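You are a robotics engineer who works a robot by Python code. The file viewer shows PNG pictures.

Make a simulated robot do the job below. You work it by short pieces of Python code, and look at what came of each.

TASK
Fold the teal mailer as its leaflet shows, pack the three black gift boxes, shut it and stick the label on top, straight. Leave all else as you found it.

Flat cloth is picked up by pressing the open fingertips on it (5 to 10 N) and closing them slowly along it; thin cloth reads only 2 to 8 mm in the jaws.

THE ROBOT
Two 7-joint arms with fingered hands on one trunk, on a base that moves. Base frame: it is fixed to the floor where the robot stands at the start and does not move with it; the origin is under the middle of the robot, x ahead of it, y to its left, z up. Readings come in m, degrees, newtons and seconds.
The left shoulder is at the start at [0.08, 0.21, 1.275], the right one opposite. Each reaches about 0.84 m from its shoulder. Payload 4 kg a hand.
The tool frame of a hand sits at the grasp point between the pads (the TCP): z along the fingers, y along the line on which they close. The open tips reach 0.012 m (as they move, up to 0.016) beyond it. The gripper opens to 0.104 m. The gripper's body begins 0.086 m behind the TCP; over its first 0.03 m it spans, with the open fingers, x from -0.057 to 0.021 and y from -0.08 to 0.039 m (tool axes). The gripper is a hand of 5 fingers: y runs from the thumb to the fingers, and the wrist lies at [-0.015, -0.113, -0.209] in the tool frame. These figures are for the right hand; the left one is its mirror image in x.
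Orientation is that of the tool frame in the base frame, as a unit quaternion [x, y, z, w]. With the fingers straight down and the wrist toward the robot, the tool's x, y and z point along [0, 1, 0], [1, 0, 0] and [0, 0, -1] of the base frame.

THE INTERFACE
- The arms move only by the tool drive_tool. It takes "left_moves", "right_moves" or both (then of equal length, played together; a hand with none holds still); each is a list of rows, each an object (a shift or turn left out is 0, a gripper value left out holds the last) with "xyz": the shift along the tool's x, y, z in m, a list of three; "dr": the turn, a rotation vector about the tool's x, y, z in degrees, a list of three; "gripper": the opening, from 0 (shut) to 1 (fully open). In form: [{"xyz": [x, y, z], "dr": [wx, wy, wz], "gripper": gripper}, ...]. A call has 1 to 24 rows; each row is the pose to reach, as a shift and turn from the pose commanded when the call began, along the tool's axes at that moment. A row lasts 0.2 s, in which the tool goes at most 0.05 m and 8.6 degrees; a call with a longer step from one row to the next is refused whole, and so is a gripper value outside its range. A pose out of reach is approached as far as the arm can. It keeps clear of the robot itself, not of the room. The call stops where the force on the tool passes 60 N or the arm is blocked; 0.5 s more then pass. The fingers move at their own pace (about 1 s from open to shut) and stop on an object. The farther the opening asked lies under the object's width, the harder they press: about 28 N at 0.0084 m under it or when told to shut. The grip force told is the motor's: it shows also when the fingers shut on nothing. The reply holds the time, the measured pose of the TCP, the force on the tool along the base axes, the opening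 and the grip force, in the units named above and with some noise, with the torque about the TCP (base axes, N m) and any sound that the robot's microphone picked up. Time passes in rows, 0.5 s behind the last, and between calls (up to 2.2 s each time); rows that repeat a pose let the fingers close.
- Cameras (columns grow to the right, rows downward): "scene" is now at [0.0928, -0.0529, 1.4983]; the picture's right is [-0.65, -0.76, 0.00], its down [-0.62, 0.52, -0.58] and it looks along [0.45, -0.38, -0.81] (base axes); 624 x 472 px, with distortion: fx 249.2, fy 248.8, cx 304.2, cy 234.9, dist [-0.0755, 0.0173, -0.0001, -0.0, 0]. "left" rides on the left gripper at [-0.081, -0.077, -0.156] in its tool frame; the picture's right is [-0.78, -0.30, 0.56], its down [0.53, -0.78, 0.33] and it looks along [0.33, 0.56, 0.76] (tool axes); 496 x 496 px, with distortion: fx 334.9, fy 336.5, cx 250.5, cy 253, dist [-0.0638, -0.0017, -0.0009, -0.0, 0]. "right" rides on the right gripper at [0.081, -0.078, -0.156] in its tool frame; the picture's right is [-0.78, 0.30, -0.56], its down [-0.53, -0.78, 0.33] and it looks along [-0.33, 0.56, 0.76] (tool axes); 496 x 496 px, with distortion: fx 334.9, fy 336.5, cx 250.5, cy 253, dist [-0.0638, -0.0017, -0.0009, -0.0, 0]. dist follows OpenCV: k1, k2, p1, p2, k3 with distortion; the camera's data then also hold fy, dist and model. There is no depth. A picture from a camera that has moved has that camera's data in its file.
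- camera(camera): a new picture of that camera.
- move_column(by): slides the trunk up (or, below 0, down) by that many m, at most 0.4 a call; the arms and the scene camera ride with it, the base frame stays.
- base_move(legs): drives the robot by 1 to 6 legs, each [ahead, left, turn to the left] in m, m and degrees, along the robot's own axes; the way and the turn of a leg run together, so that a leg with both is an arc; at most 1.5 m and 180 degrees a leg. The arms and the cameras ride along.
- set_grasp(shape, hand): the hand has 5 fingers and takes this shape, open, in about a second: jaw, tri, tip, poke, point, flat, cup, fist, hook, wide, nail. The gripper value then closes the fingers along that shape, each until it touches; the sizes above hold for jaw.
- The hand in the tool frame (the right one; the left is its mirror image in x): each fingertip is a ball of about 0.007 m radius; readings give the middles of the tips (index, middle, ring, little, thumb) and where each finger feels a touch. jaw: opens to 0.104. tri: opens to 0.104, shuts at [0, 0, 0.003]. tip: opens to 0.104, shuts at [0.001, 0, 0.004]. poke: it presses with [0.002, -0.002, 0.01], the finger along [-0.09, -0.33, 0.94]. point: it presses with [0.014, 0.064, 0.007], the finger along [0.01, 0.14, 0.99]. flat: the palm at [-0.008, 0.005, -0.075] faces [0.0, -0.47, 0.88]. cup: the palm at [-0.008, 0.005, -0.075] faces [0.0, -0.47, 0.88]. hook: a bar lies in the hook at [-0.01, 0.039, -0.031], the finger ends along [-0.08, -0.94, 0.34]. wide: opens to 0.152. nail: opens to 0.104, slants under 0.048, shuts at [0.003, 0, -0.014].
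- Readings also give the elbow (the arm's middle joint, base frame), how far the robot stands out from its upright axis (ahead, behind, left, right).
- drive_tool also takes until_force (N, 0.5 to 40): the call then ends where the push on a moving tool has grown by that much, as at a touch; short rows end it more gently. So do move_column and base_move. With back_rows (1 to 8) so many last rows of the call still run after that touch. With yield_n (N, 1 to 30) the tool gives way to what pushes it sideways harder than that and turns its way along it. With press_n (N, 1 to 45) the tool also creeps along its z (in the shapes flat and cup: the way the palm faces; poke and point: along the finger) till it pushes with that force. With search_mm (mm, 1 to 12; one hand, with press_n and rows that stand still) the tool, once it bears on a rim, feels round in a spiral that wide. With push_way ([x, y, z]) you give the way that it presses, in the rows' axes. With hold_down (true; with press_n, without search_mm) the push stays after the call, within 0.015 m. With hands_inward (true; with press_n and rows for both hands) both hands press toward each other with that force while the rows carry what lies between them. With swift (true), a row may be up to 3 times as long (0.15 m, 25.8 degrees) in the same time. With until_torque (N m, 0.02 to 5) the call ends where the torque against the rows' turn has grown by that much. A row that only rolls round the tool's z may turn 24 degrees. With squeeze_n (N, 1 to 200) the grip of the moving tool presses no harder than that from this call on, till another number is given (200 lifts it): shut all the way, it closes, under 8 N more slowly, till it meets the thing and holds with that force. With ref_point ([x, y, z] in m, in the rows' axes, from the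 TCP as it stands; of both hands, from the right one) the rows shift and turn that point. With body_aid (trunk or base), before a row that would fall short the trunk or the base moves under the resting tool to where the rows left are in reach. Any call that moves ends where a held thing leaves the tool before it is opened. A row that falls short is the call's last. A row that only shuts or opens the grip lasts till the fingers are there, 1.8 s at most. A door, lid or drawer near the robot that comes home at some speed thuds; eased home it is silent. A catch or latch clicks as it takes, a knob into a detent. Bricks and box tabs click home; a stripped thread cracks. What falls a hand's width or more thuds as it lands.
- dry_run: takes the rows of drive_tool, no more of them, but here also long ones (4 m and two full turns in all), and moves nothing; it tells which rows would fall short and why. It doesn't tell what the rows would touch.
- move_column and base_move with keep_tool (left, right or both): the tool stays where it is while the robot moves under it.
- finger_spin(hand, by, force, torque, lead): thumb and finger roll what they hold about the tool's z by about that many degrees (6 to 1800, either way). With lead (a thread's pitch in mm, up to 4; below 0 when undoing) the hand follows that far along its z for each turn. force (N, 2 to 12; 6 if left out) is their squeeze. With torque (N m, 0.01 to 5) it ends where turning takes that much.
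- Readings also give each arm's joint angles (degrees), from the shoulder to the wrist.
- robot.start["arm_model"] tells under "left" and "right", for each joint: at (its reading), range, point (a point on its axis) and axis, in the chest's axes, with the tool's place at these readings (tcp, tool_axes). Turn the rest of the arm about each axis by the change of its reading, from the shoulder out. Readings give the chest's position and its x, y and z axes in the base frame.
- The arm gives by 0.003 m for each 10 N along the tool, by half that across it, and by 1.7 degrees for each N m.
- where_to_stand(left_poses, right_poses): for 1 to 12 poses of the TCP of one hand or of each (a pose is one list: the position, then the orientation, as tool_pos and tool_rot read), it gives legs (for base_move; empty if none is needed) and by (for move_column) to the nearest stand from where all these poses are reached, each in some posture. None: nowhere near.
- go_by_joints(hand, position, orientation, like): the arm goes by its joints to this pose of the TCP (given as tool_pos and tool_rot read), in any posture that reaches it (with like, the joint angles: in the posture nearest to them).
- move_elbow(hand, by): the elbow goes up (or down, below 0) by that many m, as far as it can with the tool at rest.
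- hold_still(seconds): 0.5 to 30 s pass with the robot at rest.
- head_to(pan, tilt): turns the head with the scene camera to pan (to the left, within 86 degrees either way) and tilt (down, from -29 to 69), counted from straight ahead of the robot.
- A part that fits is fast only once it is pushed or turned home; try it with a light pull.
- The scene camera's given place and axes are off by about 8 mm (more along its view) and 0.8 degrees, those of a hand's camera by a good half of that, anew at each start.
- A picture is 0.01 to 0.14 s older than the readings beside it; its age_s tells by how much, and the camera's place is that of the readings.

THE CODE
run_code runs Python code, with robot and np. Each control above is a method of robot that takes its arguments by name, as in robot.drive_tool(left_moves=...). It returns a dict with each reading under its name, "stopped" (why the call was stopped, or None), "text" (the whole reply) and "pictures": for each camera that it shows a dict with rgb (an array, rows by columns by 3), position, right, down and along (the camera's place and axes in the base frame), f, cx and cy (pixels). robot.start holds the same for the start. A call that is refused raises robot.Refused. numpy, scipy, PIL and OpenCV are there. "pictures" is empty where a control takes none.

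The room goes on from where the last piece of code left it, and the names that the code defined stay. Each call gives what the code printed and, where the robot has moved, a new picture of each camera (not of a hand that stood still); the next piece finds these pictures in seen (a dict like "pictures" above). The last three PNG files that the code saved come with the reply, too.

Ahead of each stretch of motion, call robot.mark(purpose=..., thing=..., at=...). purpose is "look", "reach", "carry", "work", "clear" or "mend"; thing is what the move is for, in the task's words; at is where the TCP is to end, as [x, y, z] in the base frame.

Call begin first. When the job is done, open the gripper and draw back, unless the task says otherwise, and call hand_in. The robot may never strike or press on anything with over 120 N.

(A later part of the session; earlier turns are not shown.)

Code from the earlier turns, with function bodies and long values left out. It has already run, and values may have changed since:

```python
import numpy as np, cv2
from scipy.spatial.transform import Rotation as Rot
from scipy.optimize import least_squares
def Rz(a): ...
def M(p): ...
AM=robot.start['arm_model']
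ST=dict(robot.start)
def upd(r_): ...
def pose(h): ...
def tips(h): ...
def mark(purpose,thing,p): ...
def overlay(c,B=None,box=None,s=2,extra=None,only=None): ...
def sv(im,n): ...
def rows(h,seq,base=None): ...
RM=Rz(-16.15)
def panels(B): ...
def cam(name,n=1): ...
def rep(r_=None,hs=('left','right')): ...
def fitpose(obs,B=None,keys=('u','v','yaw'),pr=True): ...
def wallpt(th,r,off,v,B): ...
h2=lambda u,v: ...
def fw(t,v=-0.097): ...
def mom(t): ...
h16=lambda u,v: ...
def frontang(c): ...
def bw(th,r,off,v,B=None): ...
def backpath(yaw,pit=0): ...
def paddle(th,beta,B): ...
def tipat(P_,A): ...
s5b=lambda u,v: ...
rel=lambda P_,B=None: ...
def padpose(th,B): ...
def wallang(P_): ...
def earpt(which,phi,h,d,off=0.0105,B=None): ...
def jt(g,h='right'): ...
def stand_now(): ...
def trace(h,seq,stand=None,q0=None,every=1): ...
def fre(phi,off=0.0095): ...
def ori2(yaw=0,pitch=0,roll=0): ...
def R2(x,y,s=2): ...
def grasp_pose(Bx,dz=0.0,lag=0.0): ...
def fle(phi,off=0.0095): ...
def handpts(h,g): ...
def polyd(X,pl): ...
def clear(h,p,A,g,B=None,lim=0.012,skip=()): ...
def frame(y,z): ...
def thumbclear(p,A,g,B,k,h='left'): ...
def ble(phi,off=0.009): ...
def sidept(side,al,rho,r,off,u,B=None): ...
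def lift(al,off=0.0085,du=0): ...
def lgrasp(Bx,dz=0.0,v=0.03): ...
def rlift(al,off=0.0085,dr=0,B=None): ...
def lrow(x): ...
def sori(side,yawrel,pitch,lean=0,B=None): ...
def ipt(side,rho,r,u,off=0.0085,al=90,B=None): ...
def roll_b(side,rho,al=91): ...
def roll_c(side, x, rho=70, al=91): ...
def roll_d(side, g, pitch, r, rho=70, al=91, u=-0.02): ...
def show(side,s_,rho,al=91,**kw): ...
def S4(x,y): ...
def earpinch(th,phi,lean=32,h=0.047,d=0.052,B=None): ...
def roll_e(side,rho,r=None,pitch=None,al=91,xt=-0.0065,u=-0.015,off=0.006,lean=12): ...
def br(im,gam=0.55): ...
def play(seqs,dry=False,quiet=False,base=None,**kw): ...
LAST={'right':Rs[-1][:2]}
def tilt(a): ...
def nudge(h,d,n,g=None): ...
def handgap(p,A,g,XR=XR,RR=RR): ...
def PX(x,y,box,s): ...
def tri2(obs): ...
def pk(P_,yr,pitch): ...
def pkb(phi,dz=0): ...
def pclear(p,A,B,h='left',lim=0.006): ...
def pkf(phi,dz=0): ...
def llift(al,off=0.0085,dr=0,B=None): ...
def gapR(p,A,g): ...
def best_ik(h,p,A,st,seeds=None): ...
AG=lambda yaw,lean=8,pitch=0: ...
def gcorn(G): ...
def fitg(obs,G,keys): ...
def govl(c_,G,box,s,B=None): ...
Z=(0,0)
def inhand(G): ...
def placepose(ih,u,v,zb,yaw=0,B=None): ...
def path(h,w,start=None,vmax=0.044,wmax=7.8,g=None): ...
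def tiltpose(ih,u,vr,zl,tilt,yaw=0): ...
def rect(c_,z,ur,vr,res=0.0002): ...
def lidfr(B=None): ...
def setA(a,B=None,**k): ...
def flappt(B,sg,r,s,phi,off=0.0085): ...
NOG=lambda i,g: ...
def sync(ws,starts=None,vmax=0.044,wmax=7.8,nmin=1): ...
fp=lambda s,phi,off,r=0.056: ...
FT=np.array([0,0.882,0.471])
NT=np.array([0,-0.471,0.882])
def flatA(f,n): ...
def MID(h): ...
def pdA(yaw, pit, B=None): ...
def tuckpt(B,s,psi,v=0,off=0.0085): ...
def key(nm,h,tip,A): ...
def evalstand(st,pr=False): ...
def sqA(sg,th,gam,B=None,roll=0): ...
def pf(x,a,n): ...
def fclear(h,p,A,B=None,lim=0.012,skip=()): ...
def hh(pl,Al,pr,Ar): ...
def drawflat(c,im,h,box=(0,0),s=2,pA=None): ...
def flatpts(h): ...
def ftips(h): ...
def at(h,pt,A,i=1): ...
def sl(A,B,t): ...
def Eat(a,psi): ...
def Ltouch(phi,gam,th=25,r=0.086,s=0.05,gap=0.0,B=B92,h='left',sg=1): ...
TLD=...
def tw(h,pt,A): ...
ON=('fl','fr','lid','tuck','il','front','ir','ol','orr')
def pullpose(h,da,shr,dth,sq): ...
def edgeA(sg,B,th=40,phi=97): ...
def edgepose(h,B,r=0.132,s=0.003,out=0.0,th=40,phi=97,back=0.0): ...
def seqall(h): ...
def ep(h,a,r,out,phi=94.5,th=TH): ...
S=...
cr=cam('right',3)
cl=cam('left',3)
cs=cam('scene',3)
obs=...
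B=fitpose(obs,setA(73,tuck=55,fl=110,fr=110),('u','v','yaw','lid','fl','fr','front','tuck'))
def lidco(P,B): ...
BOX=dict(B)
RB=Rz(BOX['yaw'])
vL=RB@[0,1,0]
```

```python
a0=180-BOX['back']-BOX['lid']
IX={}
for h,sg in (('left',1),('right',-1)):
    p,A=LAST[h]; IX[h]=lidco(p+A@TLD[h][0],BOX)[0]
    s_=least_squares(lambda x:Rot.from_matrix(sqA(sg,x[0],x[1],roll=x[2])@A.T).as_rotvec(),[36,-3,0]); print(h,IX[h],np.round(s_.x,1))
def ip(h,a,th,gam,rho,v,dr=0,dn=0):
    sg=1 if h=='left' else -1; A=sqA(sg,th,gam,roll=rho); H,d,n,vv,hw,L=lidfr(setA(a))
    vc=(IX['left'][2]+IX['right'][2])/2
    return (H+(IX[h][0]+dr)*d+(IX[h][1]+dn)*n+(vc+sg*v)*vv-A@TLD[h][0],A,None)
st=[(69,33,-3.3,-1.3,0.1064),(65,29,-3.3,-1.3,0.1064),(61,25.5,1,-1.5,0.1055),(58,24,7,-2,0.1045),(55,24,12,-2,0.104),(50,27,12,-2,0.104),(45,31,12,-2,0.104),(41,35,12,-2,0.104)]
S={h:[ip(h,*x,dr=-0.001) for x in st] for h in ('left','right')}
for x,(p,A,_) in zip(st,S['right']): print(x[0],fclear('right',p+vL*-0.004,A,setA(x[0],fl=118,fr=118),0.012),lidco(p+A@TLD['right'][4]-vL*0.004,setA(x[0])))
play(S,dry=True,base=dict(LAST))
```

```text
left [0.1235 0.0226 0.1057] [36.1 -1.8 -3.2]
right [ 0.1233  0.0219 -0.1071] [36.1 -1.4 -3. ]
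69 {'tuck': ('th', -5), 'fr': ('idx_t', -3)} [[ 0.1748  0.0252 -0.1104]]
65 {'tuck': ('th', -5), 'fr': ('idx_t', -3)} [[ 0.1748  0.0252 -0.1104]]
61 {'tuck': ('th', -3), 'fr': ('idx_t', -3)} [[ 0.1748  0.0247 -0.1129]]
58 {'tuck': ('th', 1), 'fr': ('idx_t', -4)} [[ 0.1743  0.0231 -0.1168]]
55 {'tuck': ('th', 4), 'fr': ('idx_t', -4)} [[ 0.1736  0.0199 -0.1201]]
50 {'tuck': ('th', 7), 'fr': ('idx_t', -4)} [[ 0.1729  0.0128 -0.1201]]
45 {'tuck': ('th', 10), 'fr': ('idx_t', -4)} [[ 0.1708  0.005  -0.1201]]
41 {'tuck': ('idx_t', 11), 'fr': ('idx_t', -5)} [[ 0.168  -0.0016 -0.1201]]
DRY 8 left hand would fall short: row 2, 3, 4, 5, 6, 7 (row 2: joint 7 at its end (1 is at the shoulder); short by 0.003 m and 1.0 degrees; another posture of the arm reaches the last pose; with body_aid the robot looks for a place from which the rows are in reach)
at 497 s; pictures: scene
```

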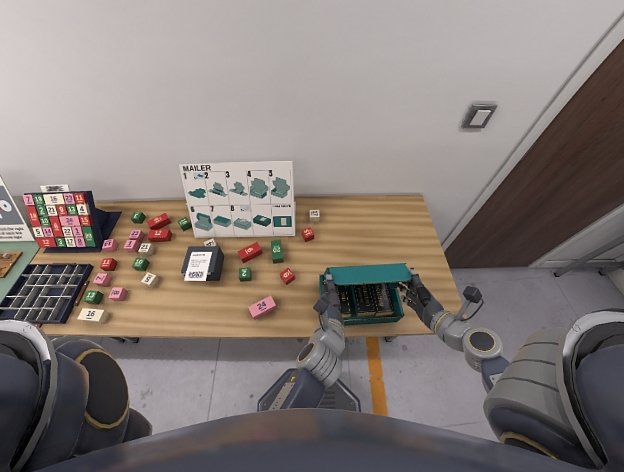

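```python
def dry(S,base=None,n=600):
    base=base or dict(LAST)
    r_=robot.dry_run(**{h+'_moves':rows(h,S[h],base[h]) for h in S}); return '\n'.join(l for l in r_['text'].split('\n') if 'fingertips' not in l)[:n]
st=[(69,33,-1.6,-3,0.1064),(65,29,-1.6,-3,0.1064),(61,25.5,2,-3,0.1055),(58,24,7,-2.5,0.1045),(55,24,12,-2,0.104),(50,27,12,-2,0.104),(45,31,12,-2,0.104),(41,35,12,-2,0.104)]
S={h:[ip(h,*x,dr=-0.001) for x in st] for h in ('left','right')}
print(dry(S)); trace('left',S['left'])
st2=[(70,34,0,-3,0.1064),(67,31.5,3,-3,0.106),(64,29.5,8,-2.5,0.105),(61,29,12,-2,0.104),(56,30,12,-2,0.104),(51,32,12,-2,0.104),(46,34,12,-2,0.104),(41,36,12,-2,0.104)]
S_={h:[ip(h,*x,dr=-0.001) for x in st2] for h in ('left','right')}
print(dry(S_)); trace('left',S_['left'])
print(np.round(AM['left']['range']))
```

```text
left hand would fall short: row 3, 4, 5, 6, 7 (row 3: joint 7 at its end (1 is at the shoulder); short by 0.016 m and 6.0 degrees; another posture of the arm reaches the last pose; with body_aid the robot looks for a place from which the rows are in reach)
0 [ 35 -43 -56  90 -67  -8 139] 0.0 0.0 elb [-0.6   0.37  1.21] wr [-0.35  0.25  1.11]
1 [ 45 -53 -47  86 -66  11 123] 0.0 0.0 elb [-0.61  0.32  1.25] wr [-0.36  0.25  1.09]
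2 [ 42 -50 -44  84 -64  18 123] 0.0 0.0 elb [-0.61  0.33  1.24] wr [-0.37  0.26  1.07]
3 [ 34 -45 -42  84 -65  20 129] 0.0 0.0 elb [-0.61  0.37  1.22] wr [-0.38  0.28  1.05]
4 [ 26 -40 -39  84 -66  20 138] 0.0 0.0 elb [-0.61  0.4   1.2 ] wr [-0.37  0.31  1.04]
5 [ 22 -39 -39  86 -67  16 143] 0.0 0.0 elb [-0.61  0.42  1.2 ] wr [-0.38  0.31  1.05]
6 [ 14 -36 -40  87 -66   7 150] 0.0 0.0 elb [-0.61  0.45  1.19] wr [-0.38  0.31  1.06]
7 [  1 -30 -38  89 -58  -3 154] 0.0 0.0 elb [-0.59  0.49  1.17] wr [-0.37  0.31  1.06]
every row is in reach
0 [ 28 -36 -57  92 -58 -14 138] 0.0 0.0 elb [-0.59  0.41  1.19] wr [-0.34  0.25  1.11]
1 [ 25 -37 -52  91 -59  -6 139] 0.0 0.0 elb [-0.6   0.41  1.19] wr [-0.35  0.27  1.1 ]
2 [ 16 -33 -46  91 -56  -2 141] 0.0 0.0 elb [-0.6   0.45  1.18] wr [-0.36  0.29  1.08]
3 [  6 -30 -39  91 -53   0 143] 0.0 0.0 elb [-0.59  0.48  1.17] wr [-0.36  0.31  1.07]
4 [  6 -31 -39  90 -54   1 143] 0.0 0.0 elb [-0.59  0.47  1.17] wr [-0.36  0.31  1.07]
5 [  4 -31 -39  90 -52  -1 144] 0.0 0.0 elb [-0.59  0.48  1.17] wr [-0.37  0.31  1.07]
6 [  1 -30 -38  90 -51  -3 145] 0.0 0.0 elb [-0.59  0.49  1.17] wr [-0.37  0.31  1.07]
7 [ -1 -30 -38  90 -49  -5 146] 0.0 0.0 elb [-0.58  0.49  1.17] wr [-0.37  0.31  1.07]
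[[-107.  107.]
 [ -66.  124.]
 [-147.  147.]
 [   2.  147.]
 [-164.  164.]
 [-115.  115.]
 [-172.  172.]]
at 497 s; pictures: scene
```

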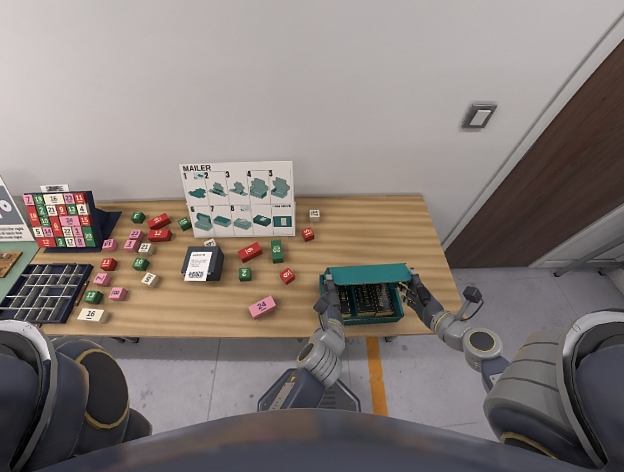

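```python
st2=[(70,34.5,-1,-3,0.1064),(67,32,1.5,-3,0.106),(64,30.5,6,-2.5,0.105),(61,30.5,11,-2,0.104),(56,32,12,-2,0.104),(51,34,12,-2,0.104),(46,36,12,-2,0.104),(42,38,12,-2,0.104)]
S={h:[ip(h,*x,dr=-0.001) for x in st2] for h in ('left','right')}
d_=dry(S); print(d_)
if 'every row' in d_:
    mark('work','shut the lid with the side flaps held in',S['right'][-1][0])
    r_=play(S,base=dict(LAST))
    B=setA(42,fl=118,fr=118)
    for h in ('left','right'): print(h,lidco(tips(h),B))
    cr=cam('right',3); cl=cam('left',3); cs=cam('scene',3)
    sv(overlay(cl,B,s=2,only=ON),'b'); sv(overlay(cr,B,s=2,only=ON),'c'); sv(overlay(cs,B,box=(280,220,440,340),s=6,only=ON),'a')
```

```text
every row is in reach
t 499.3 stopped: stopped in row 3 (left hand): the arm was blocked (forearm on the robot's body); the commanded pose is now the measured one
  > left_touch: [[-0.0121, 0.0944, -0.0194], -, -, -, [-0.0352, 0.0525, -0.0452]]
  > right_touch: [[0.0118, 0.0934, -0.0194], -, -, -, -]
  > the left forearm leant on something, up to 69 N
  > hardest press of base, trunk or arm so far: 69 N
  > stops so far: 1
  > stopped in row 3 (left hand): the arm was blocked (forearm on the robot's body); the commanded pose is now the measured one
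  left p [-0.1585  0.1361  1.023 ] z [ 0.47 -0.85 -0.25] y [ 0.71  0.53 -0.47] F [ 0.2  2.5 -0.2] op 0.0958 gf 0.0 q [ 30 -39 -56  92 -64 -12 138]
  right p [-0.1548  0.052   1.0238] z [ 0.41  0.88 -0.25] y [ 0.71 -0.48 -0.52] F [ 0.3 -2.4  0.1] op 0.0959 gf 0.0 q [-36 -46  37 103  98 -30  23]
left [[ 0.1203 -0.0445  0.1098]
 [ 0.1046 -0.024   0.112 ]
 [ 0.1104 -0.0008  0.1106]
 [ 0.1311  0.025   0.1104]
 [ 0.1695 -0.0656  0.1118]]
right [[ 0.1193 -0.0385 -0.1116]
 [ 0.1057 -0.0182 -0.1124]
 [ 0.1122  0.0047 -0.1088]
 [ 0.135   0.0303 -0.1102]
 [ 0.1687 -0.0616 -0.1133]]
at 501 s; hardest press of base, trunk or arm so far: 69 N; pictures: scene, right, left, b.png, c.png, a.png
```

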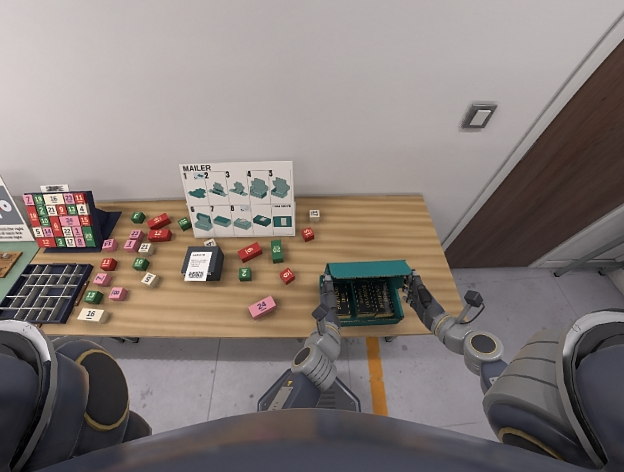

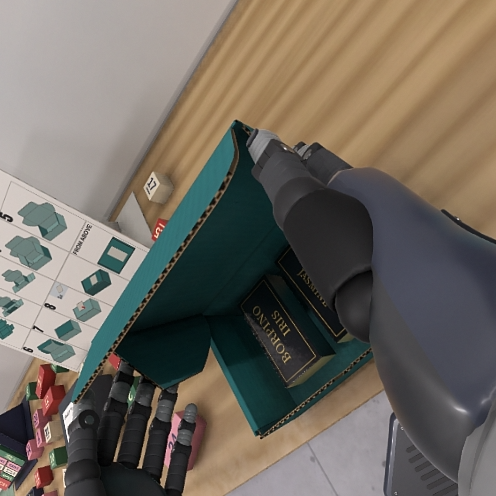

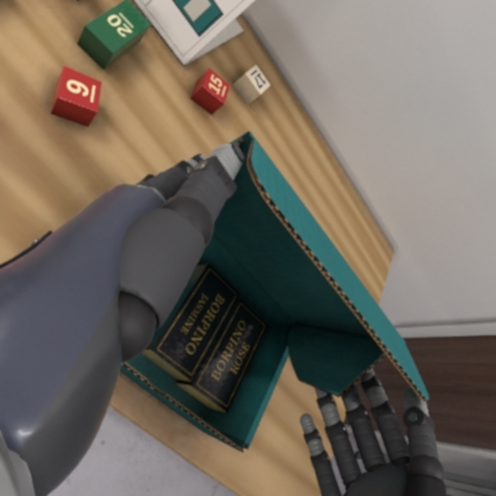

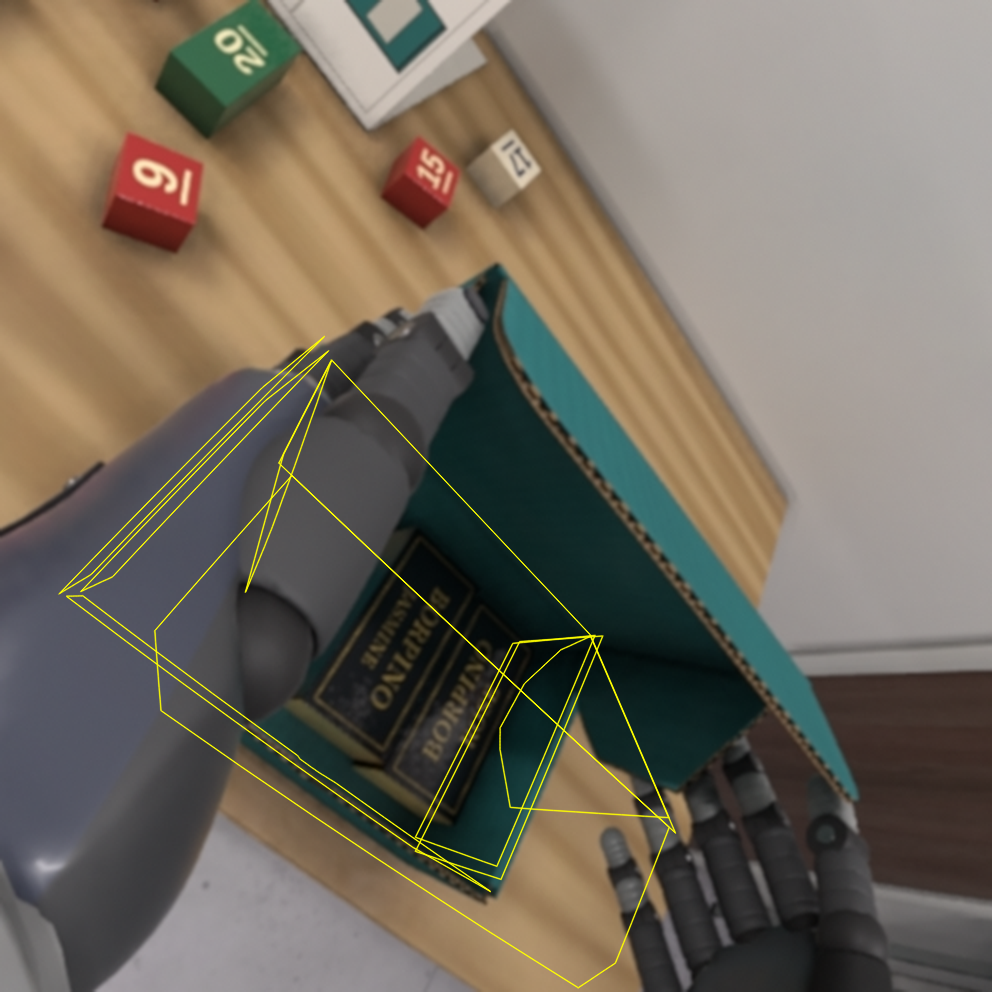

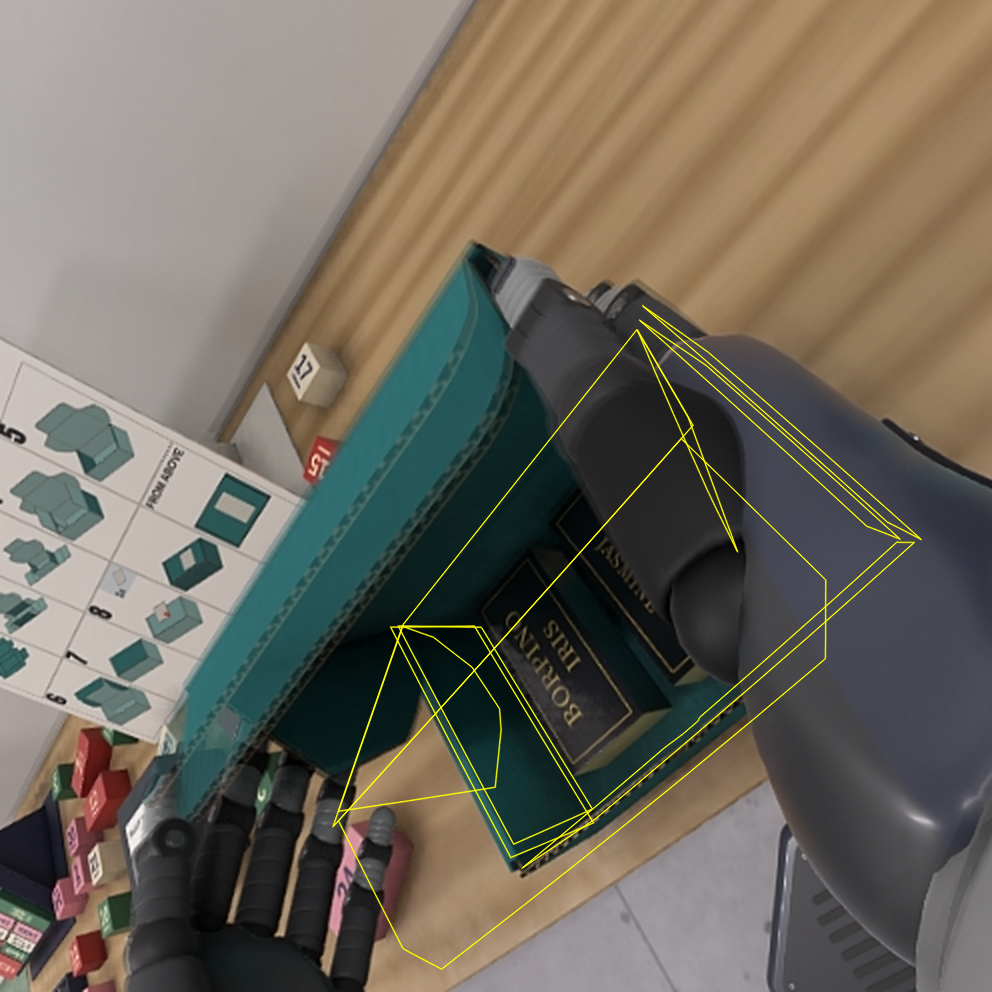

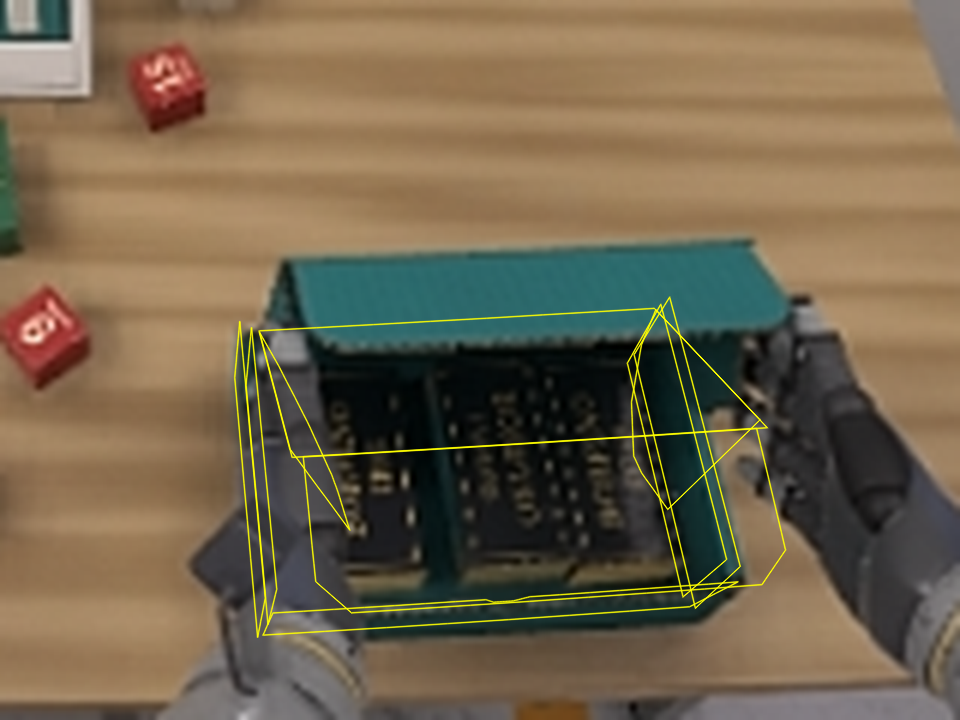

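```python
print(ST['robot x, y, heading'],stand_now(),M(ST['left_elbow']),M(ST['right_elbow']))
mark('mend','stand square before the mailer, to give the left arm room',pose('right')[0])
r_=upd(robot.base_move(legs=[[-0.088,-0.166,0]],keep_tool='both')); rep(r_)
print(stand_now(),M(ST['left_elbow']),M(ST['right_elbow']),ST['robot x, y, heading'])
```

```text
[0.1678, 0.0132, -16.2] (np.float64(-0.4999990391314023), np.float64(0.2665787689095238), np.float64(1.4222999999999997)) [-0.6006  0.3965  1.196 ] [-0.6114 -0.0632  1.2272]
t 505.0 stopped: None
  > left_touch: [[-0.0128, 0.0949, -0.0207], -, -, -, -]
  > right_touch: [[0.012, 0.0933, -0.0186], -, -, -, -]
  > the left forearm leant on something, up to 70 N
  > hardest press of base, trunk or arm so far: 70 N
  > stops so far: 1
  left p [-0.1583  0.1396  1.0233] z [ 0.47 -0.85 -0.25] y [ 0.71  0.53 -0.46] F [0.6 1.3 0. ] op 0.0 gf 0.0 q [-30 -21   7 101   4 -18 102]
  right p [-0.1538  0.0512  1.0245] z [ 0.42  0.87 -0.25] y [ 0.71 -0.49 -0.51] F [-0.5 -1.7  0.2] op 0.0001 gf 0.0 q [-23 -20   8 102  31 -26  74]
(np.float64(-0.5864766918206453), np.float64(0.10359280146030243), np.float64(1.4212999999999998)) [-0.621   0.3763  1.1494] [-0.623  -0.1522  1.1495] [0.038, -0.127, -16.0]
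at 505 s; hardest press of base, trunk or arm so far: 70 N; pictures: scene, right
```

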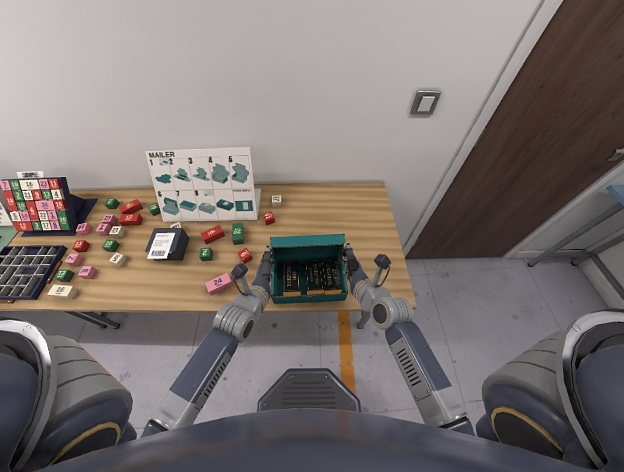

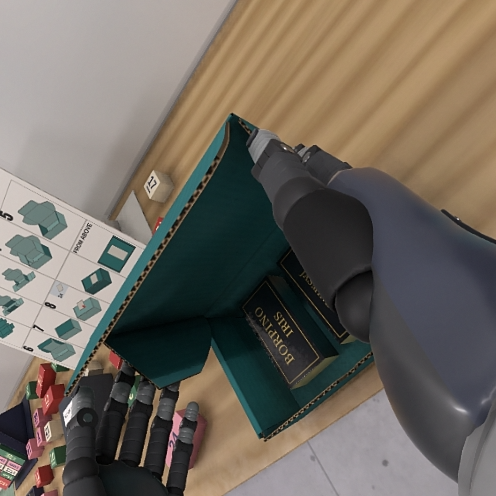

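```python
cr=cam('right',3); cl=cam('left',3); cs=cam('scene',3)
B=setA(80,dict(BOX,u=BOX['u']-0.005),fl=102,fr=102,tuck=45)
sv(overlay(cl,None,box=(110,110,450,470),s=2.8),'b'); sv(overlay(cr,None,box=(40,100,390,460),s=2.8),'c'); sv(overlay(cs,B,box=(240,210,380,320),s=7,only=ON),'a')
```

```text
at 505 s; hardest press of base, trunk or arm so far: 70 N; pictures: b.png, c.png, a.png
```

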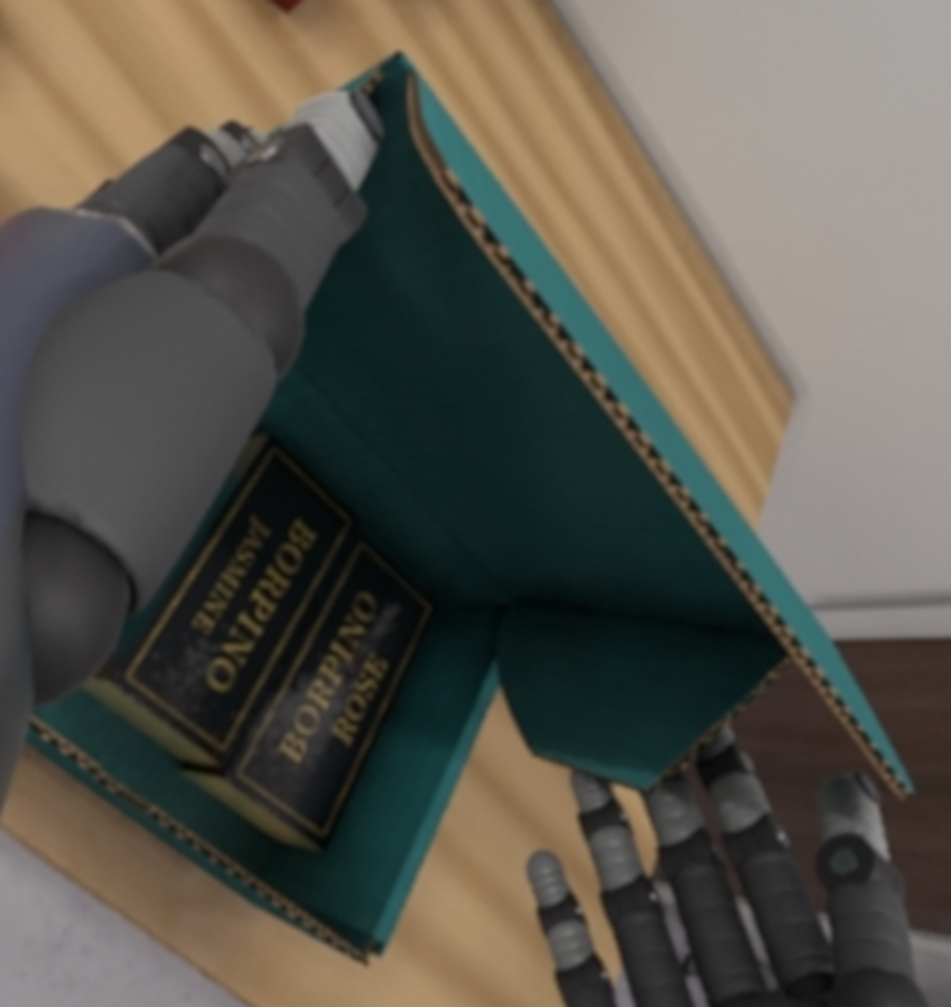

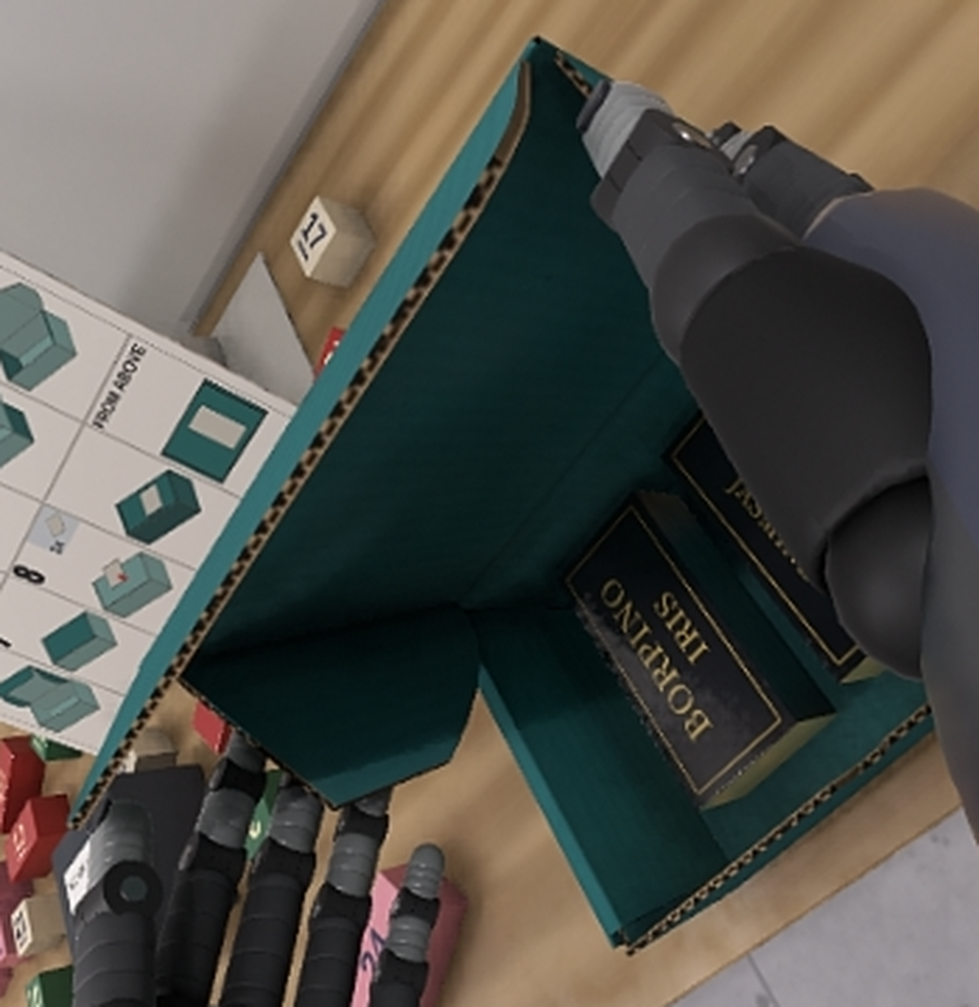

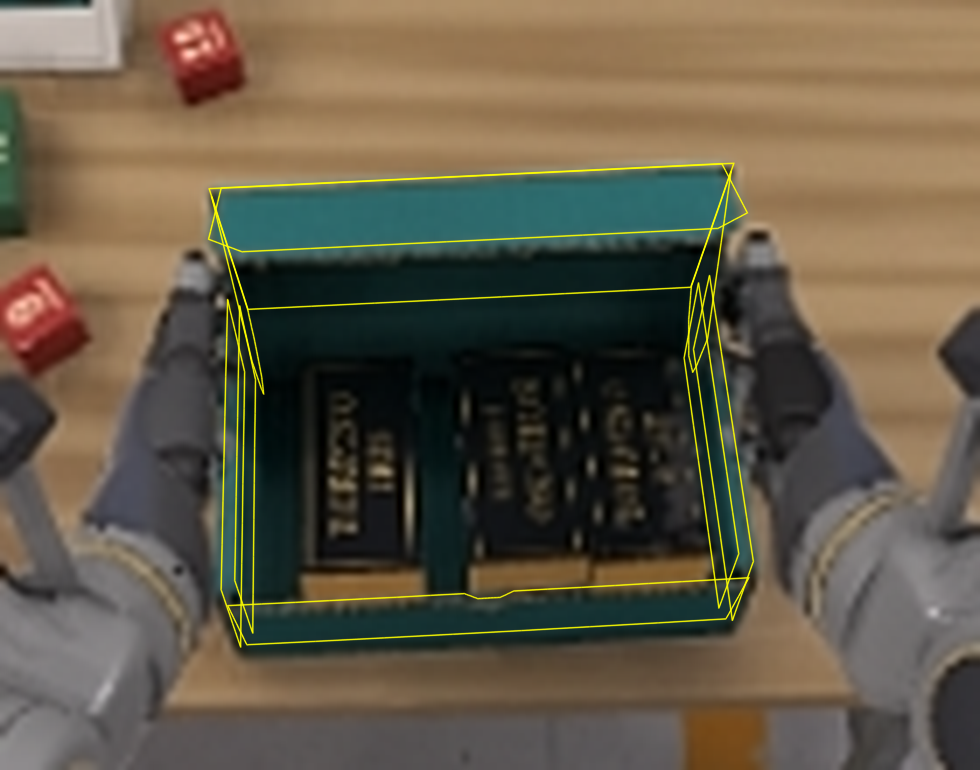

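```python
c1=(110,110); c2=(40,100); s_=2.8
obs=[(cl,PX(400,56,c1,s_),'lid',2),(cl,PX(830,640,c1,s_),'lid',3),(cl,PX(644,790,c1,s_),'fr',5),(cl,PX(366,961,c1,s_),'front',7),(cl,PX(906,795,c1,s_),'tuck',4),(cl,PX(384,950,c1,s_),'orr',3),(cl,PX(512,600,c1,s_),'lid',0),
(cr,PX(537,40,c2,s_),'lid',3),(cr,PX(143,664,c2,s_),'lid',2),(cr,PX(332,808,c2,s_),'fl',5),(cr,PX(630,950,c2,s_),'front',2),(cr,PX(76,823,c2,s_),'tuck',3),(cr,PX(614,942,c2,s_),'ol',3),(cr,PX(458,604,c2,s_),'lid',1)]
B=fitpose(obs,setA(80,tuck=45,fl=102,fr=102),('u','v','yaw','lid','fl','fr','front','tuck','back'))
print(180-B['back']-B['lid'], np.round(lidfr(B)[0],4))
BOX=dict(B); RB=Rz(BOX['yaw']); vL=RB@[0,1,0]; uF=RB@[1,0,0]
for h in ('left','right'): print(h,lidco(tips(h),B))
```

```text
{'u': np.float64(-0.1115), 'v': np.float64(0.0979), 'yaw': np.float64(1.7316), 'lid': np.float64(5.6652), 'fl': np.float64(94.4912), 'fr': np.float64(98.4786), 'front': np.float64(84.8806), 'tuck': np.float64(49.1756), 'back': np.float64(93.2326)} res [ 2.3 -6.4  2.9 -0.1  1.2 -0.6 -0.   0.4  2.7  1.  -1.7 -0.1  0.4 -0.7
 -0.1  0.2 -0.8  0.7  1.   0.6 -0.5 -0.2  0.3  2.3  0.3 -1.3  1.6 -0.6]
81.1021717552374 [-0.0397  0.1001  0.8807]
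left [[0.122  0.0336 0.1133]
 [0.0964 0.0405 0.1147]
 [0.0862 0.0621 0.1131]
 [0.0857 0.0952 0.1124]
 [0.1722 0.0496 0.1131]]
right [[ 0.1172  0.036  -0.1154]
 [ 0.0941  0.0422 -0.1145]
 [ 0.0831  0.0649 -0.1138]
 [ 0.0851  0.0988 -0.1135]
 [ 0.1694  0.049  -0.1161]]
at 505 s; hardest press of base, trunk or arm so far: 70 N; pictures: none, as the robot has not moved
```

```python
def ep2(h,B,r=0.13,s=0.0,out=0.0,th=38,gam=0,rho=-5):
    sg=1 if h=='left' else -1; A=sqA(sg,th,gam,B,roll=rho)
    return (flappt(B,sg,r,s,90,0.0061+out)-A@TLD[h][0],A,None)
def elbows():
    c=np.array(stand_now()); return [np.round(M(ST[h+'_elbow'])-c,3).tolist() for h in ('left','right')]
Bx=setA(86,fl=77,fr=77); ws={}
for h,sg in (('left',1),('right',-1)):
    p0,A0=pose(h); pq,Aq,_=ep2(h,Bx,out=0.026,s=0.003)
    ws[h]=[(p0+sg*vL*0.016+uF*0.003,sl(A0,Aq,0.2)),(pq,Aq)]
S=sync(ws,vmax=0.016)
for h in S: print(h,[fclear(h,p,A,Bx,0.004) for p,A,_ in S[h]][-3:])
for a in (86,60,45,32):
    p,A,_=ep2('right',setA(a)); Bz=setA(a,fl=96,fr=96); print(a,fclear('right',p,A,Bz,0.014),lidco(p+TLD['right']@A.T,Bz)[[1,2,3,4]].tolist(), np.round((p+TLD['right']@A.T)[:,2],3))
d_=dry(S,{h:pose(h) for h in S}); print(d_)
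mark('mend','lid: take it by its side edges again',S['right'][-1][0])
r_=play(S); print(elbows())
cr=cam('right',3); cl=cam('left',3); cs=cam('scene',3)
sv(overlay(cl,Bx,s=2,only=ON),'b'); sv(overlay(cr,Bx,s=2,only=ON),'c'); sv(overlay(cs,Bx,box=(240,210,380,320),s=7,only=ON),'a')
```

```text
left [{'fl': ('ring_t', 1)}, {'fl': ('lit_t', 0)}, {'fl': ('lit_t', -1)}]
right [{'fr': ('ring_t', 0)}, {'fr': ('lit_t', -1)}, {'fr': ('lit_t', -1)}]
86 {'lid': ('idx_t', -7), 'tuck': ('th', 10), 'fr': ('ring_t', -8)} [[0.1051, 0.007, -0.1173], [0.0959, 0.0282, -0.1143], [0.0956, 0.0624, -0.1136], [0.1805, 0.0143, -0.1222]] [1.01  0.985 0.974 0.972 1.06 ]
60 {'lid': ('idx_t', -6), 'tuck': ('idx_t', 6), 'fr': ('mid_t', -8)} [[0.1107, 0.0172, -0.1173], [0.1117, 0.0403, -0.1143], [0.1265, 0.0712, -0.1136], [0.1817, -0.0093, -0.1222]] [0.993 0.968 0.957 0.955 1.043]
45 {'lid': ('idx_t', -6), 'tuck': ('idx_t', 4), 'fr': ('mid_t', -7)} [[0.1158, 0.0216, -0.1173], [0.1227, 0.0436, -0.1143], [0.145, 0.0697, -0.1136], [0.1775, -0.0224, -0.1222]] [0.973 0.947 0.937 0.934 1.022]
32 {'lid': ('idx_t', -7), 'tuck': ('idx_t', 4), 'fr': ('mid_t', -7)} [[0.1211, 0.0243, -0.1173], [0.1327, 0.0441, -0.1143], [0.1603, 0.0645, -0.1136], [0.1712, -0.0325, -0.1222]] [0.95  0.924 0.914 0.911 0.999]
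every row is in reach
t 507.4 stopped: None
  > left_touch: [-, -, -, [0.0515, 0.082, -0.0351], -]
  > hardest press of base, trunk or arm so far: 70 N
  > stops so far: 1
  left p [-0.1143  0.1753  1.0498] z [ 0.44 -0.86 -0.24] y [ 0.65  0.49 -0.57] F [-0.6  1.2  0.6] op 0.0963 gf 0.0 q [-46 -15  32 102  29 -34  87]
  right p [-0.1122  0.0215  1.0497] z [ 0.39  0.89 -0.23] y [ 0.69 -0.45 -0.57] F [-0.4 -0.8  0.2] op 0.0001 gf 0.1 q [-24 -11  22 101  41 -41  67]
[[0.005, 0.272, -0.286], [0.004, -0.235, -0.289]]
at 508 s; hardest press of base, trunk or arm so far: 70 N; pictures: scene, right, left, b.png, c.png, a.png
```

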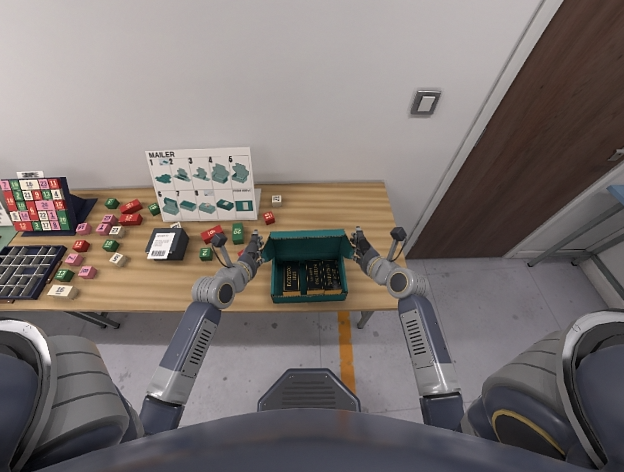

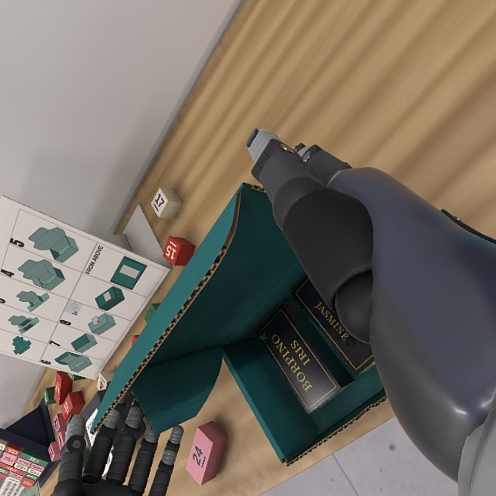

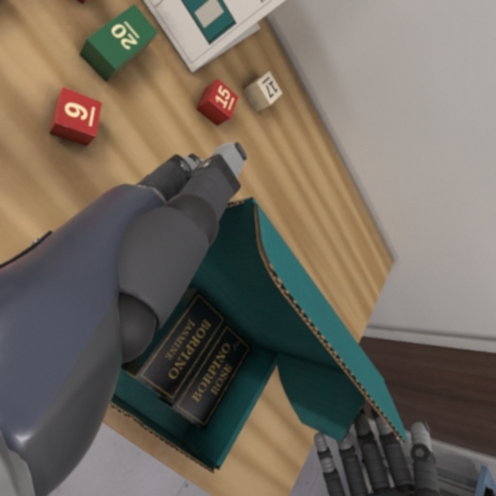

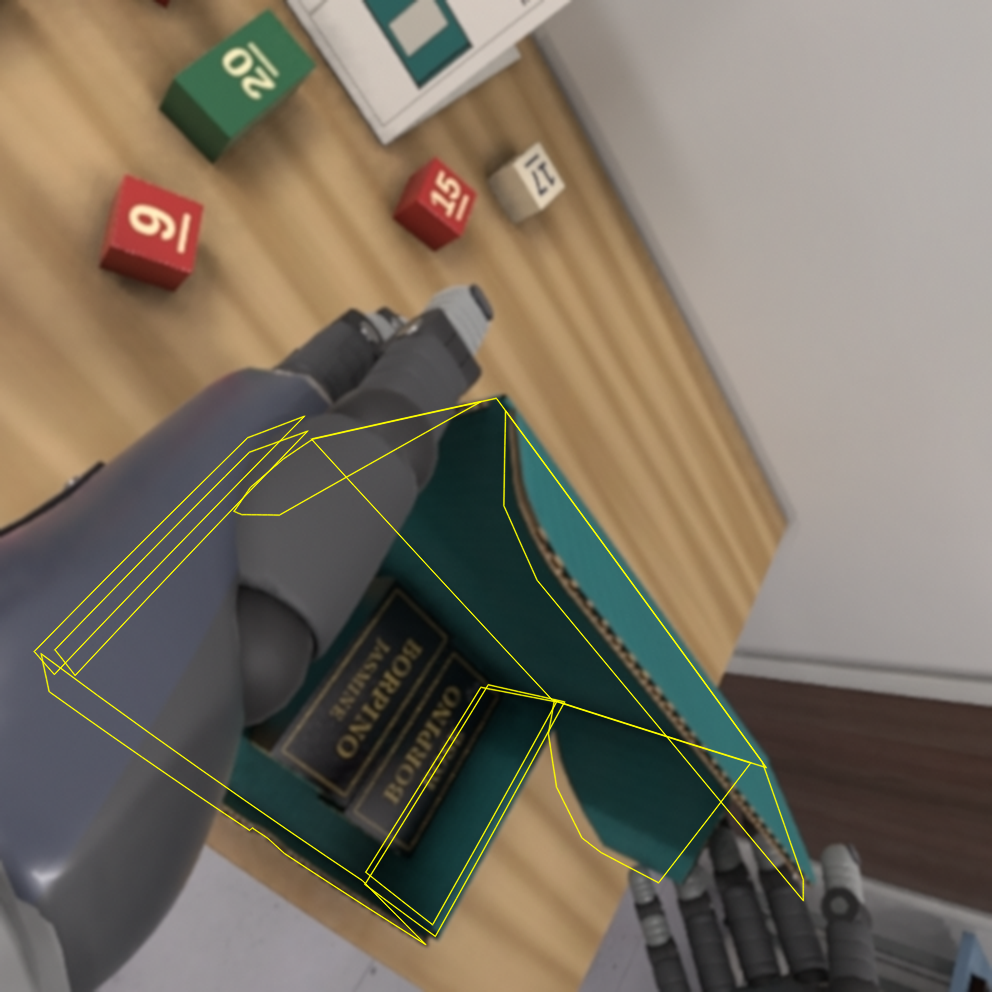

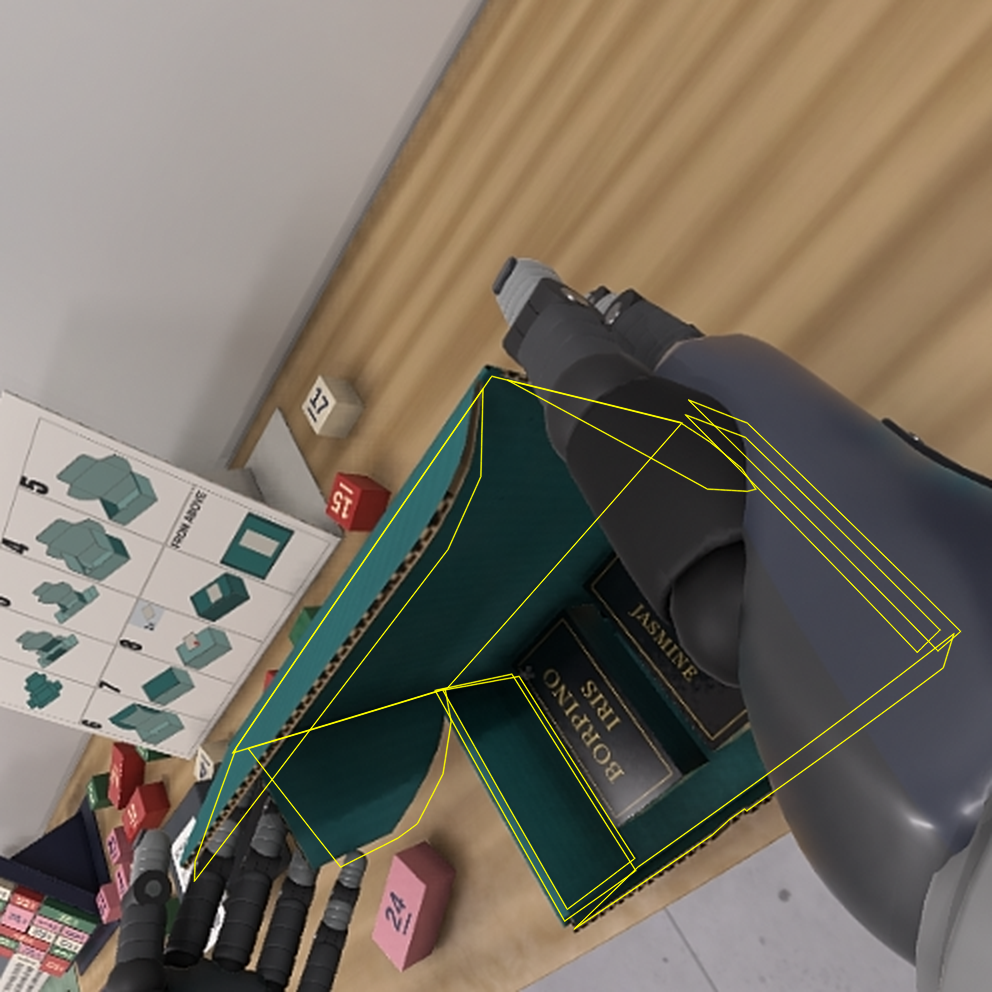

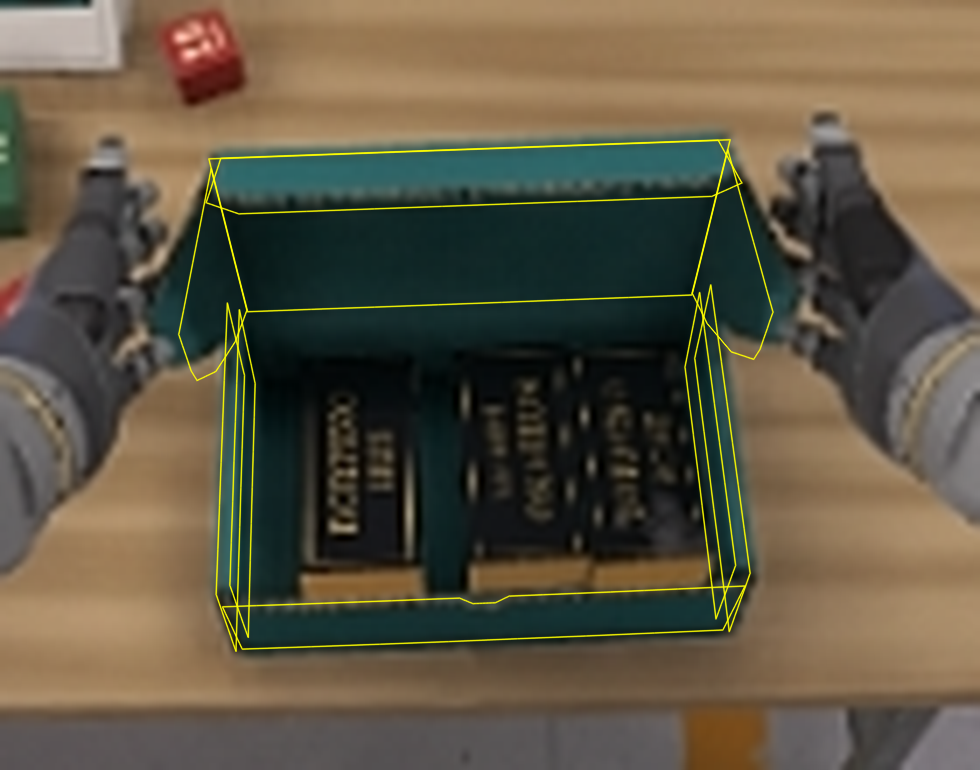

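```python
def tile(items,s=10,w=24):
    ims=[]
    for c,(x,y),ex in items:
        ims.append(overlay(c,None,box=(x-w,y-w,x+w,y+w),s=s,extra=ex))
    return np.concatenate([np.concatenate(ims[:2],1),np.concatenate(ims[2:],1)],0)
Bx=setA(87); pl_=panels(Bx)['lid']
sv(br(tile([(cl,(250,200),pl_[2:3]),(cr,(117,375),pl_[2:3]),(cr,(244,186),pl_[3:4]),(cl,(383,383),pl_[3:4])]),0.7),'a')
```

```text
at 508 s; hardest press of base, trunk or arm so far: 70 N; pictures: a.png
```

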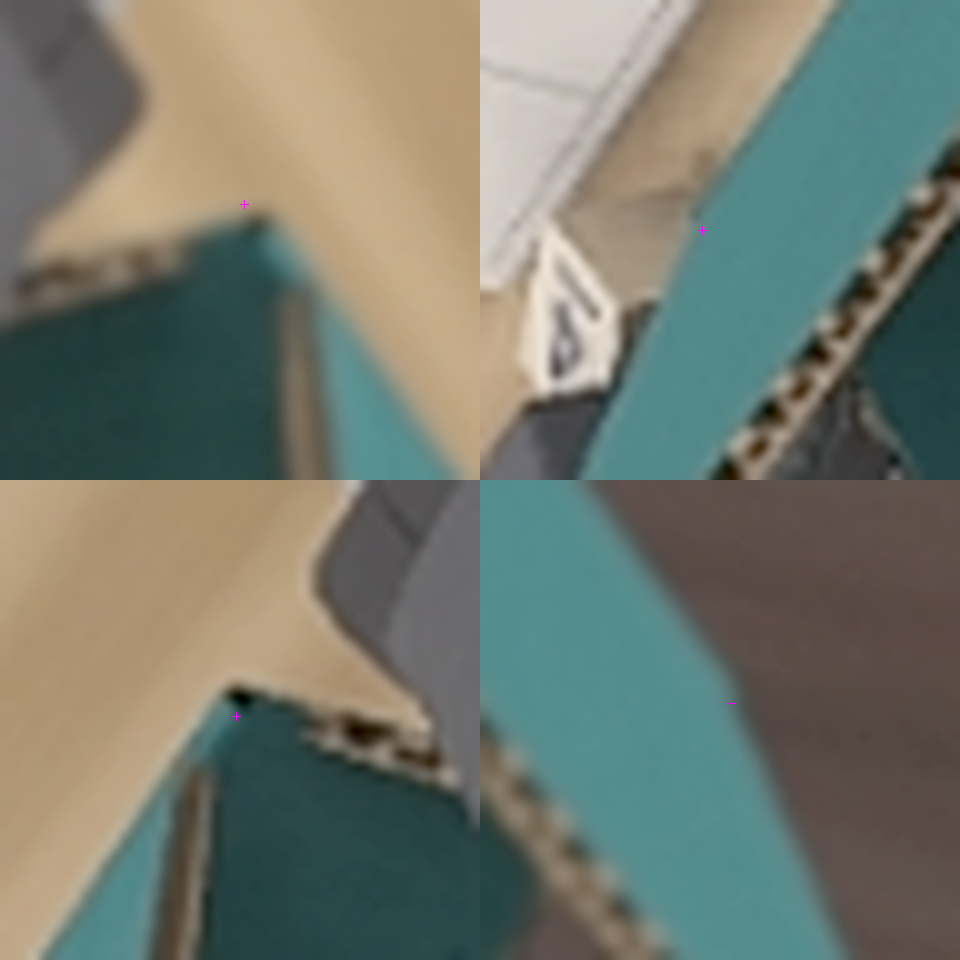

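```python
BOX=setA(87,fl=96,fr=96,tuck=45)
SO={'left':0.0005,'right':-0.0005}
def e3(h,a,r,out,th,gam=2,rho=-3.5,s=0): return ep2(h,setA(a),r=r,s=SO[h]+s,out=out,th=th,gam=gam,rho=rho)
st=[(0.030,33,-0.004),(0.022,30,-0.004),(0.012,30,-0.001),(0.004,30,0),(-0.002,30,0),(-0.006,30,0),(-0.007,30,0),(-0.007,30,0)]
S={h:[e3(h,87,0.13,o,th,s=s) for o,th,s in st] for h in ('left','right')}
mark('work','press both side flaps in and grip the lid',S['right'][-1][0])
r_=play(S); print(elbows())
for h in ('left','right'):
    p,A=pose(h); print(h,lidco(tips(h),BOX).tolist(),[None if t is None else lidco(p+A@np.array(t),BOX)[0].tolist() for t in ST[h+'_touch']])
cr=cam('right',3); cl=cam('left',3); cs=cam('scene',3)
sv(overlay(cl,BOX,s=2,only=ON),'b'); sv(overlay(cr,BOX,s=2,only=ON),'c'); sv(overlay(cs,BOX,box=(240,210,380,320),s=7,only=ON),'a')
```

```text
t 509.6 stopped: None
  > left_touch: [[-0.0115, 0.0966, -0.0196], [0.0108, 0.1058, -0.016], -, -, -]
  > right_touch: [[0.012, 0.0959, -0.0193], [-0.0101, 0.1063, -0.0145], [-0.0325, 0.0932, -0.0158], -, -]
  > hardest press of base, trunk or arm so far: 70 N
  > stops so far: 1
  left p [-0.1164  0.1445  1.0415] z [ 0.44 -0.88 -0.17] y [ 0.75  0.47 -0.47] F [-0.   2.6 -0.9] op 0.0 gf 0.0 q [-45 -16  25  97  29 -19  82]
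  right p [-0.1129  0.0492  1.0411] z [ 0.39  0.91 -0.18] y [ 0.77 -0.42 -0.47] F [ 0.3 -3.7  1.1] op 0.0001 gf 0.1 q [-26 -13  18  96  50 -29  55]
[[0.002, 0.273, -0.283], [0.0, -0.244, -0.286]]
left [[0.1302, -0.0009, 0.1144], [0.1055, 0.0021, 0.1146], [0.0921, 0.0221, 0.1101], [0.0866, 0.0547, 0.1114], [0.1784, 0.0222, 0.1164]] [[0.1289, -0.0025, 0.1081], [0.1048, 0.0012, 0.1076], None, None, None]
right [[0.1284, -0.0011, -0.1144], [0.1034, 0.0015, -0.1129], [0.0918, 0.0229, -0.1066], [0.0861, 0.0545, -0.1115], [0.1779, 0.0219, -0.1177]] [[0.1286, -0.003, -0.1093], [0.1039, -0.0004, -0.1082], [0.0921, 0.022, -0.1022], None, None]
at 510 s; hardest press of base, trunk or arm so far: 70 N; pictures: scene, right, left, b.png, c.png, a.png
```

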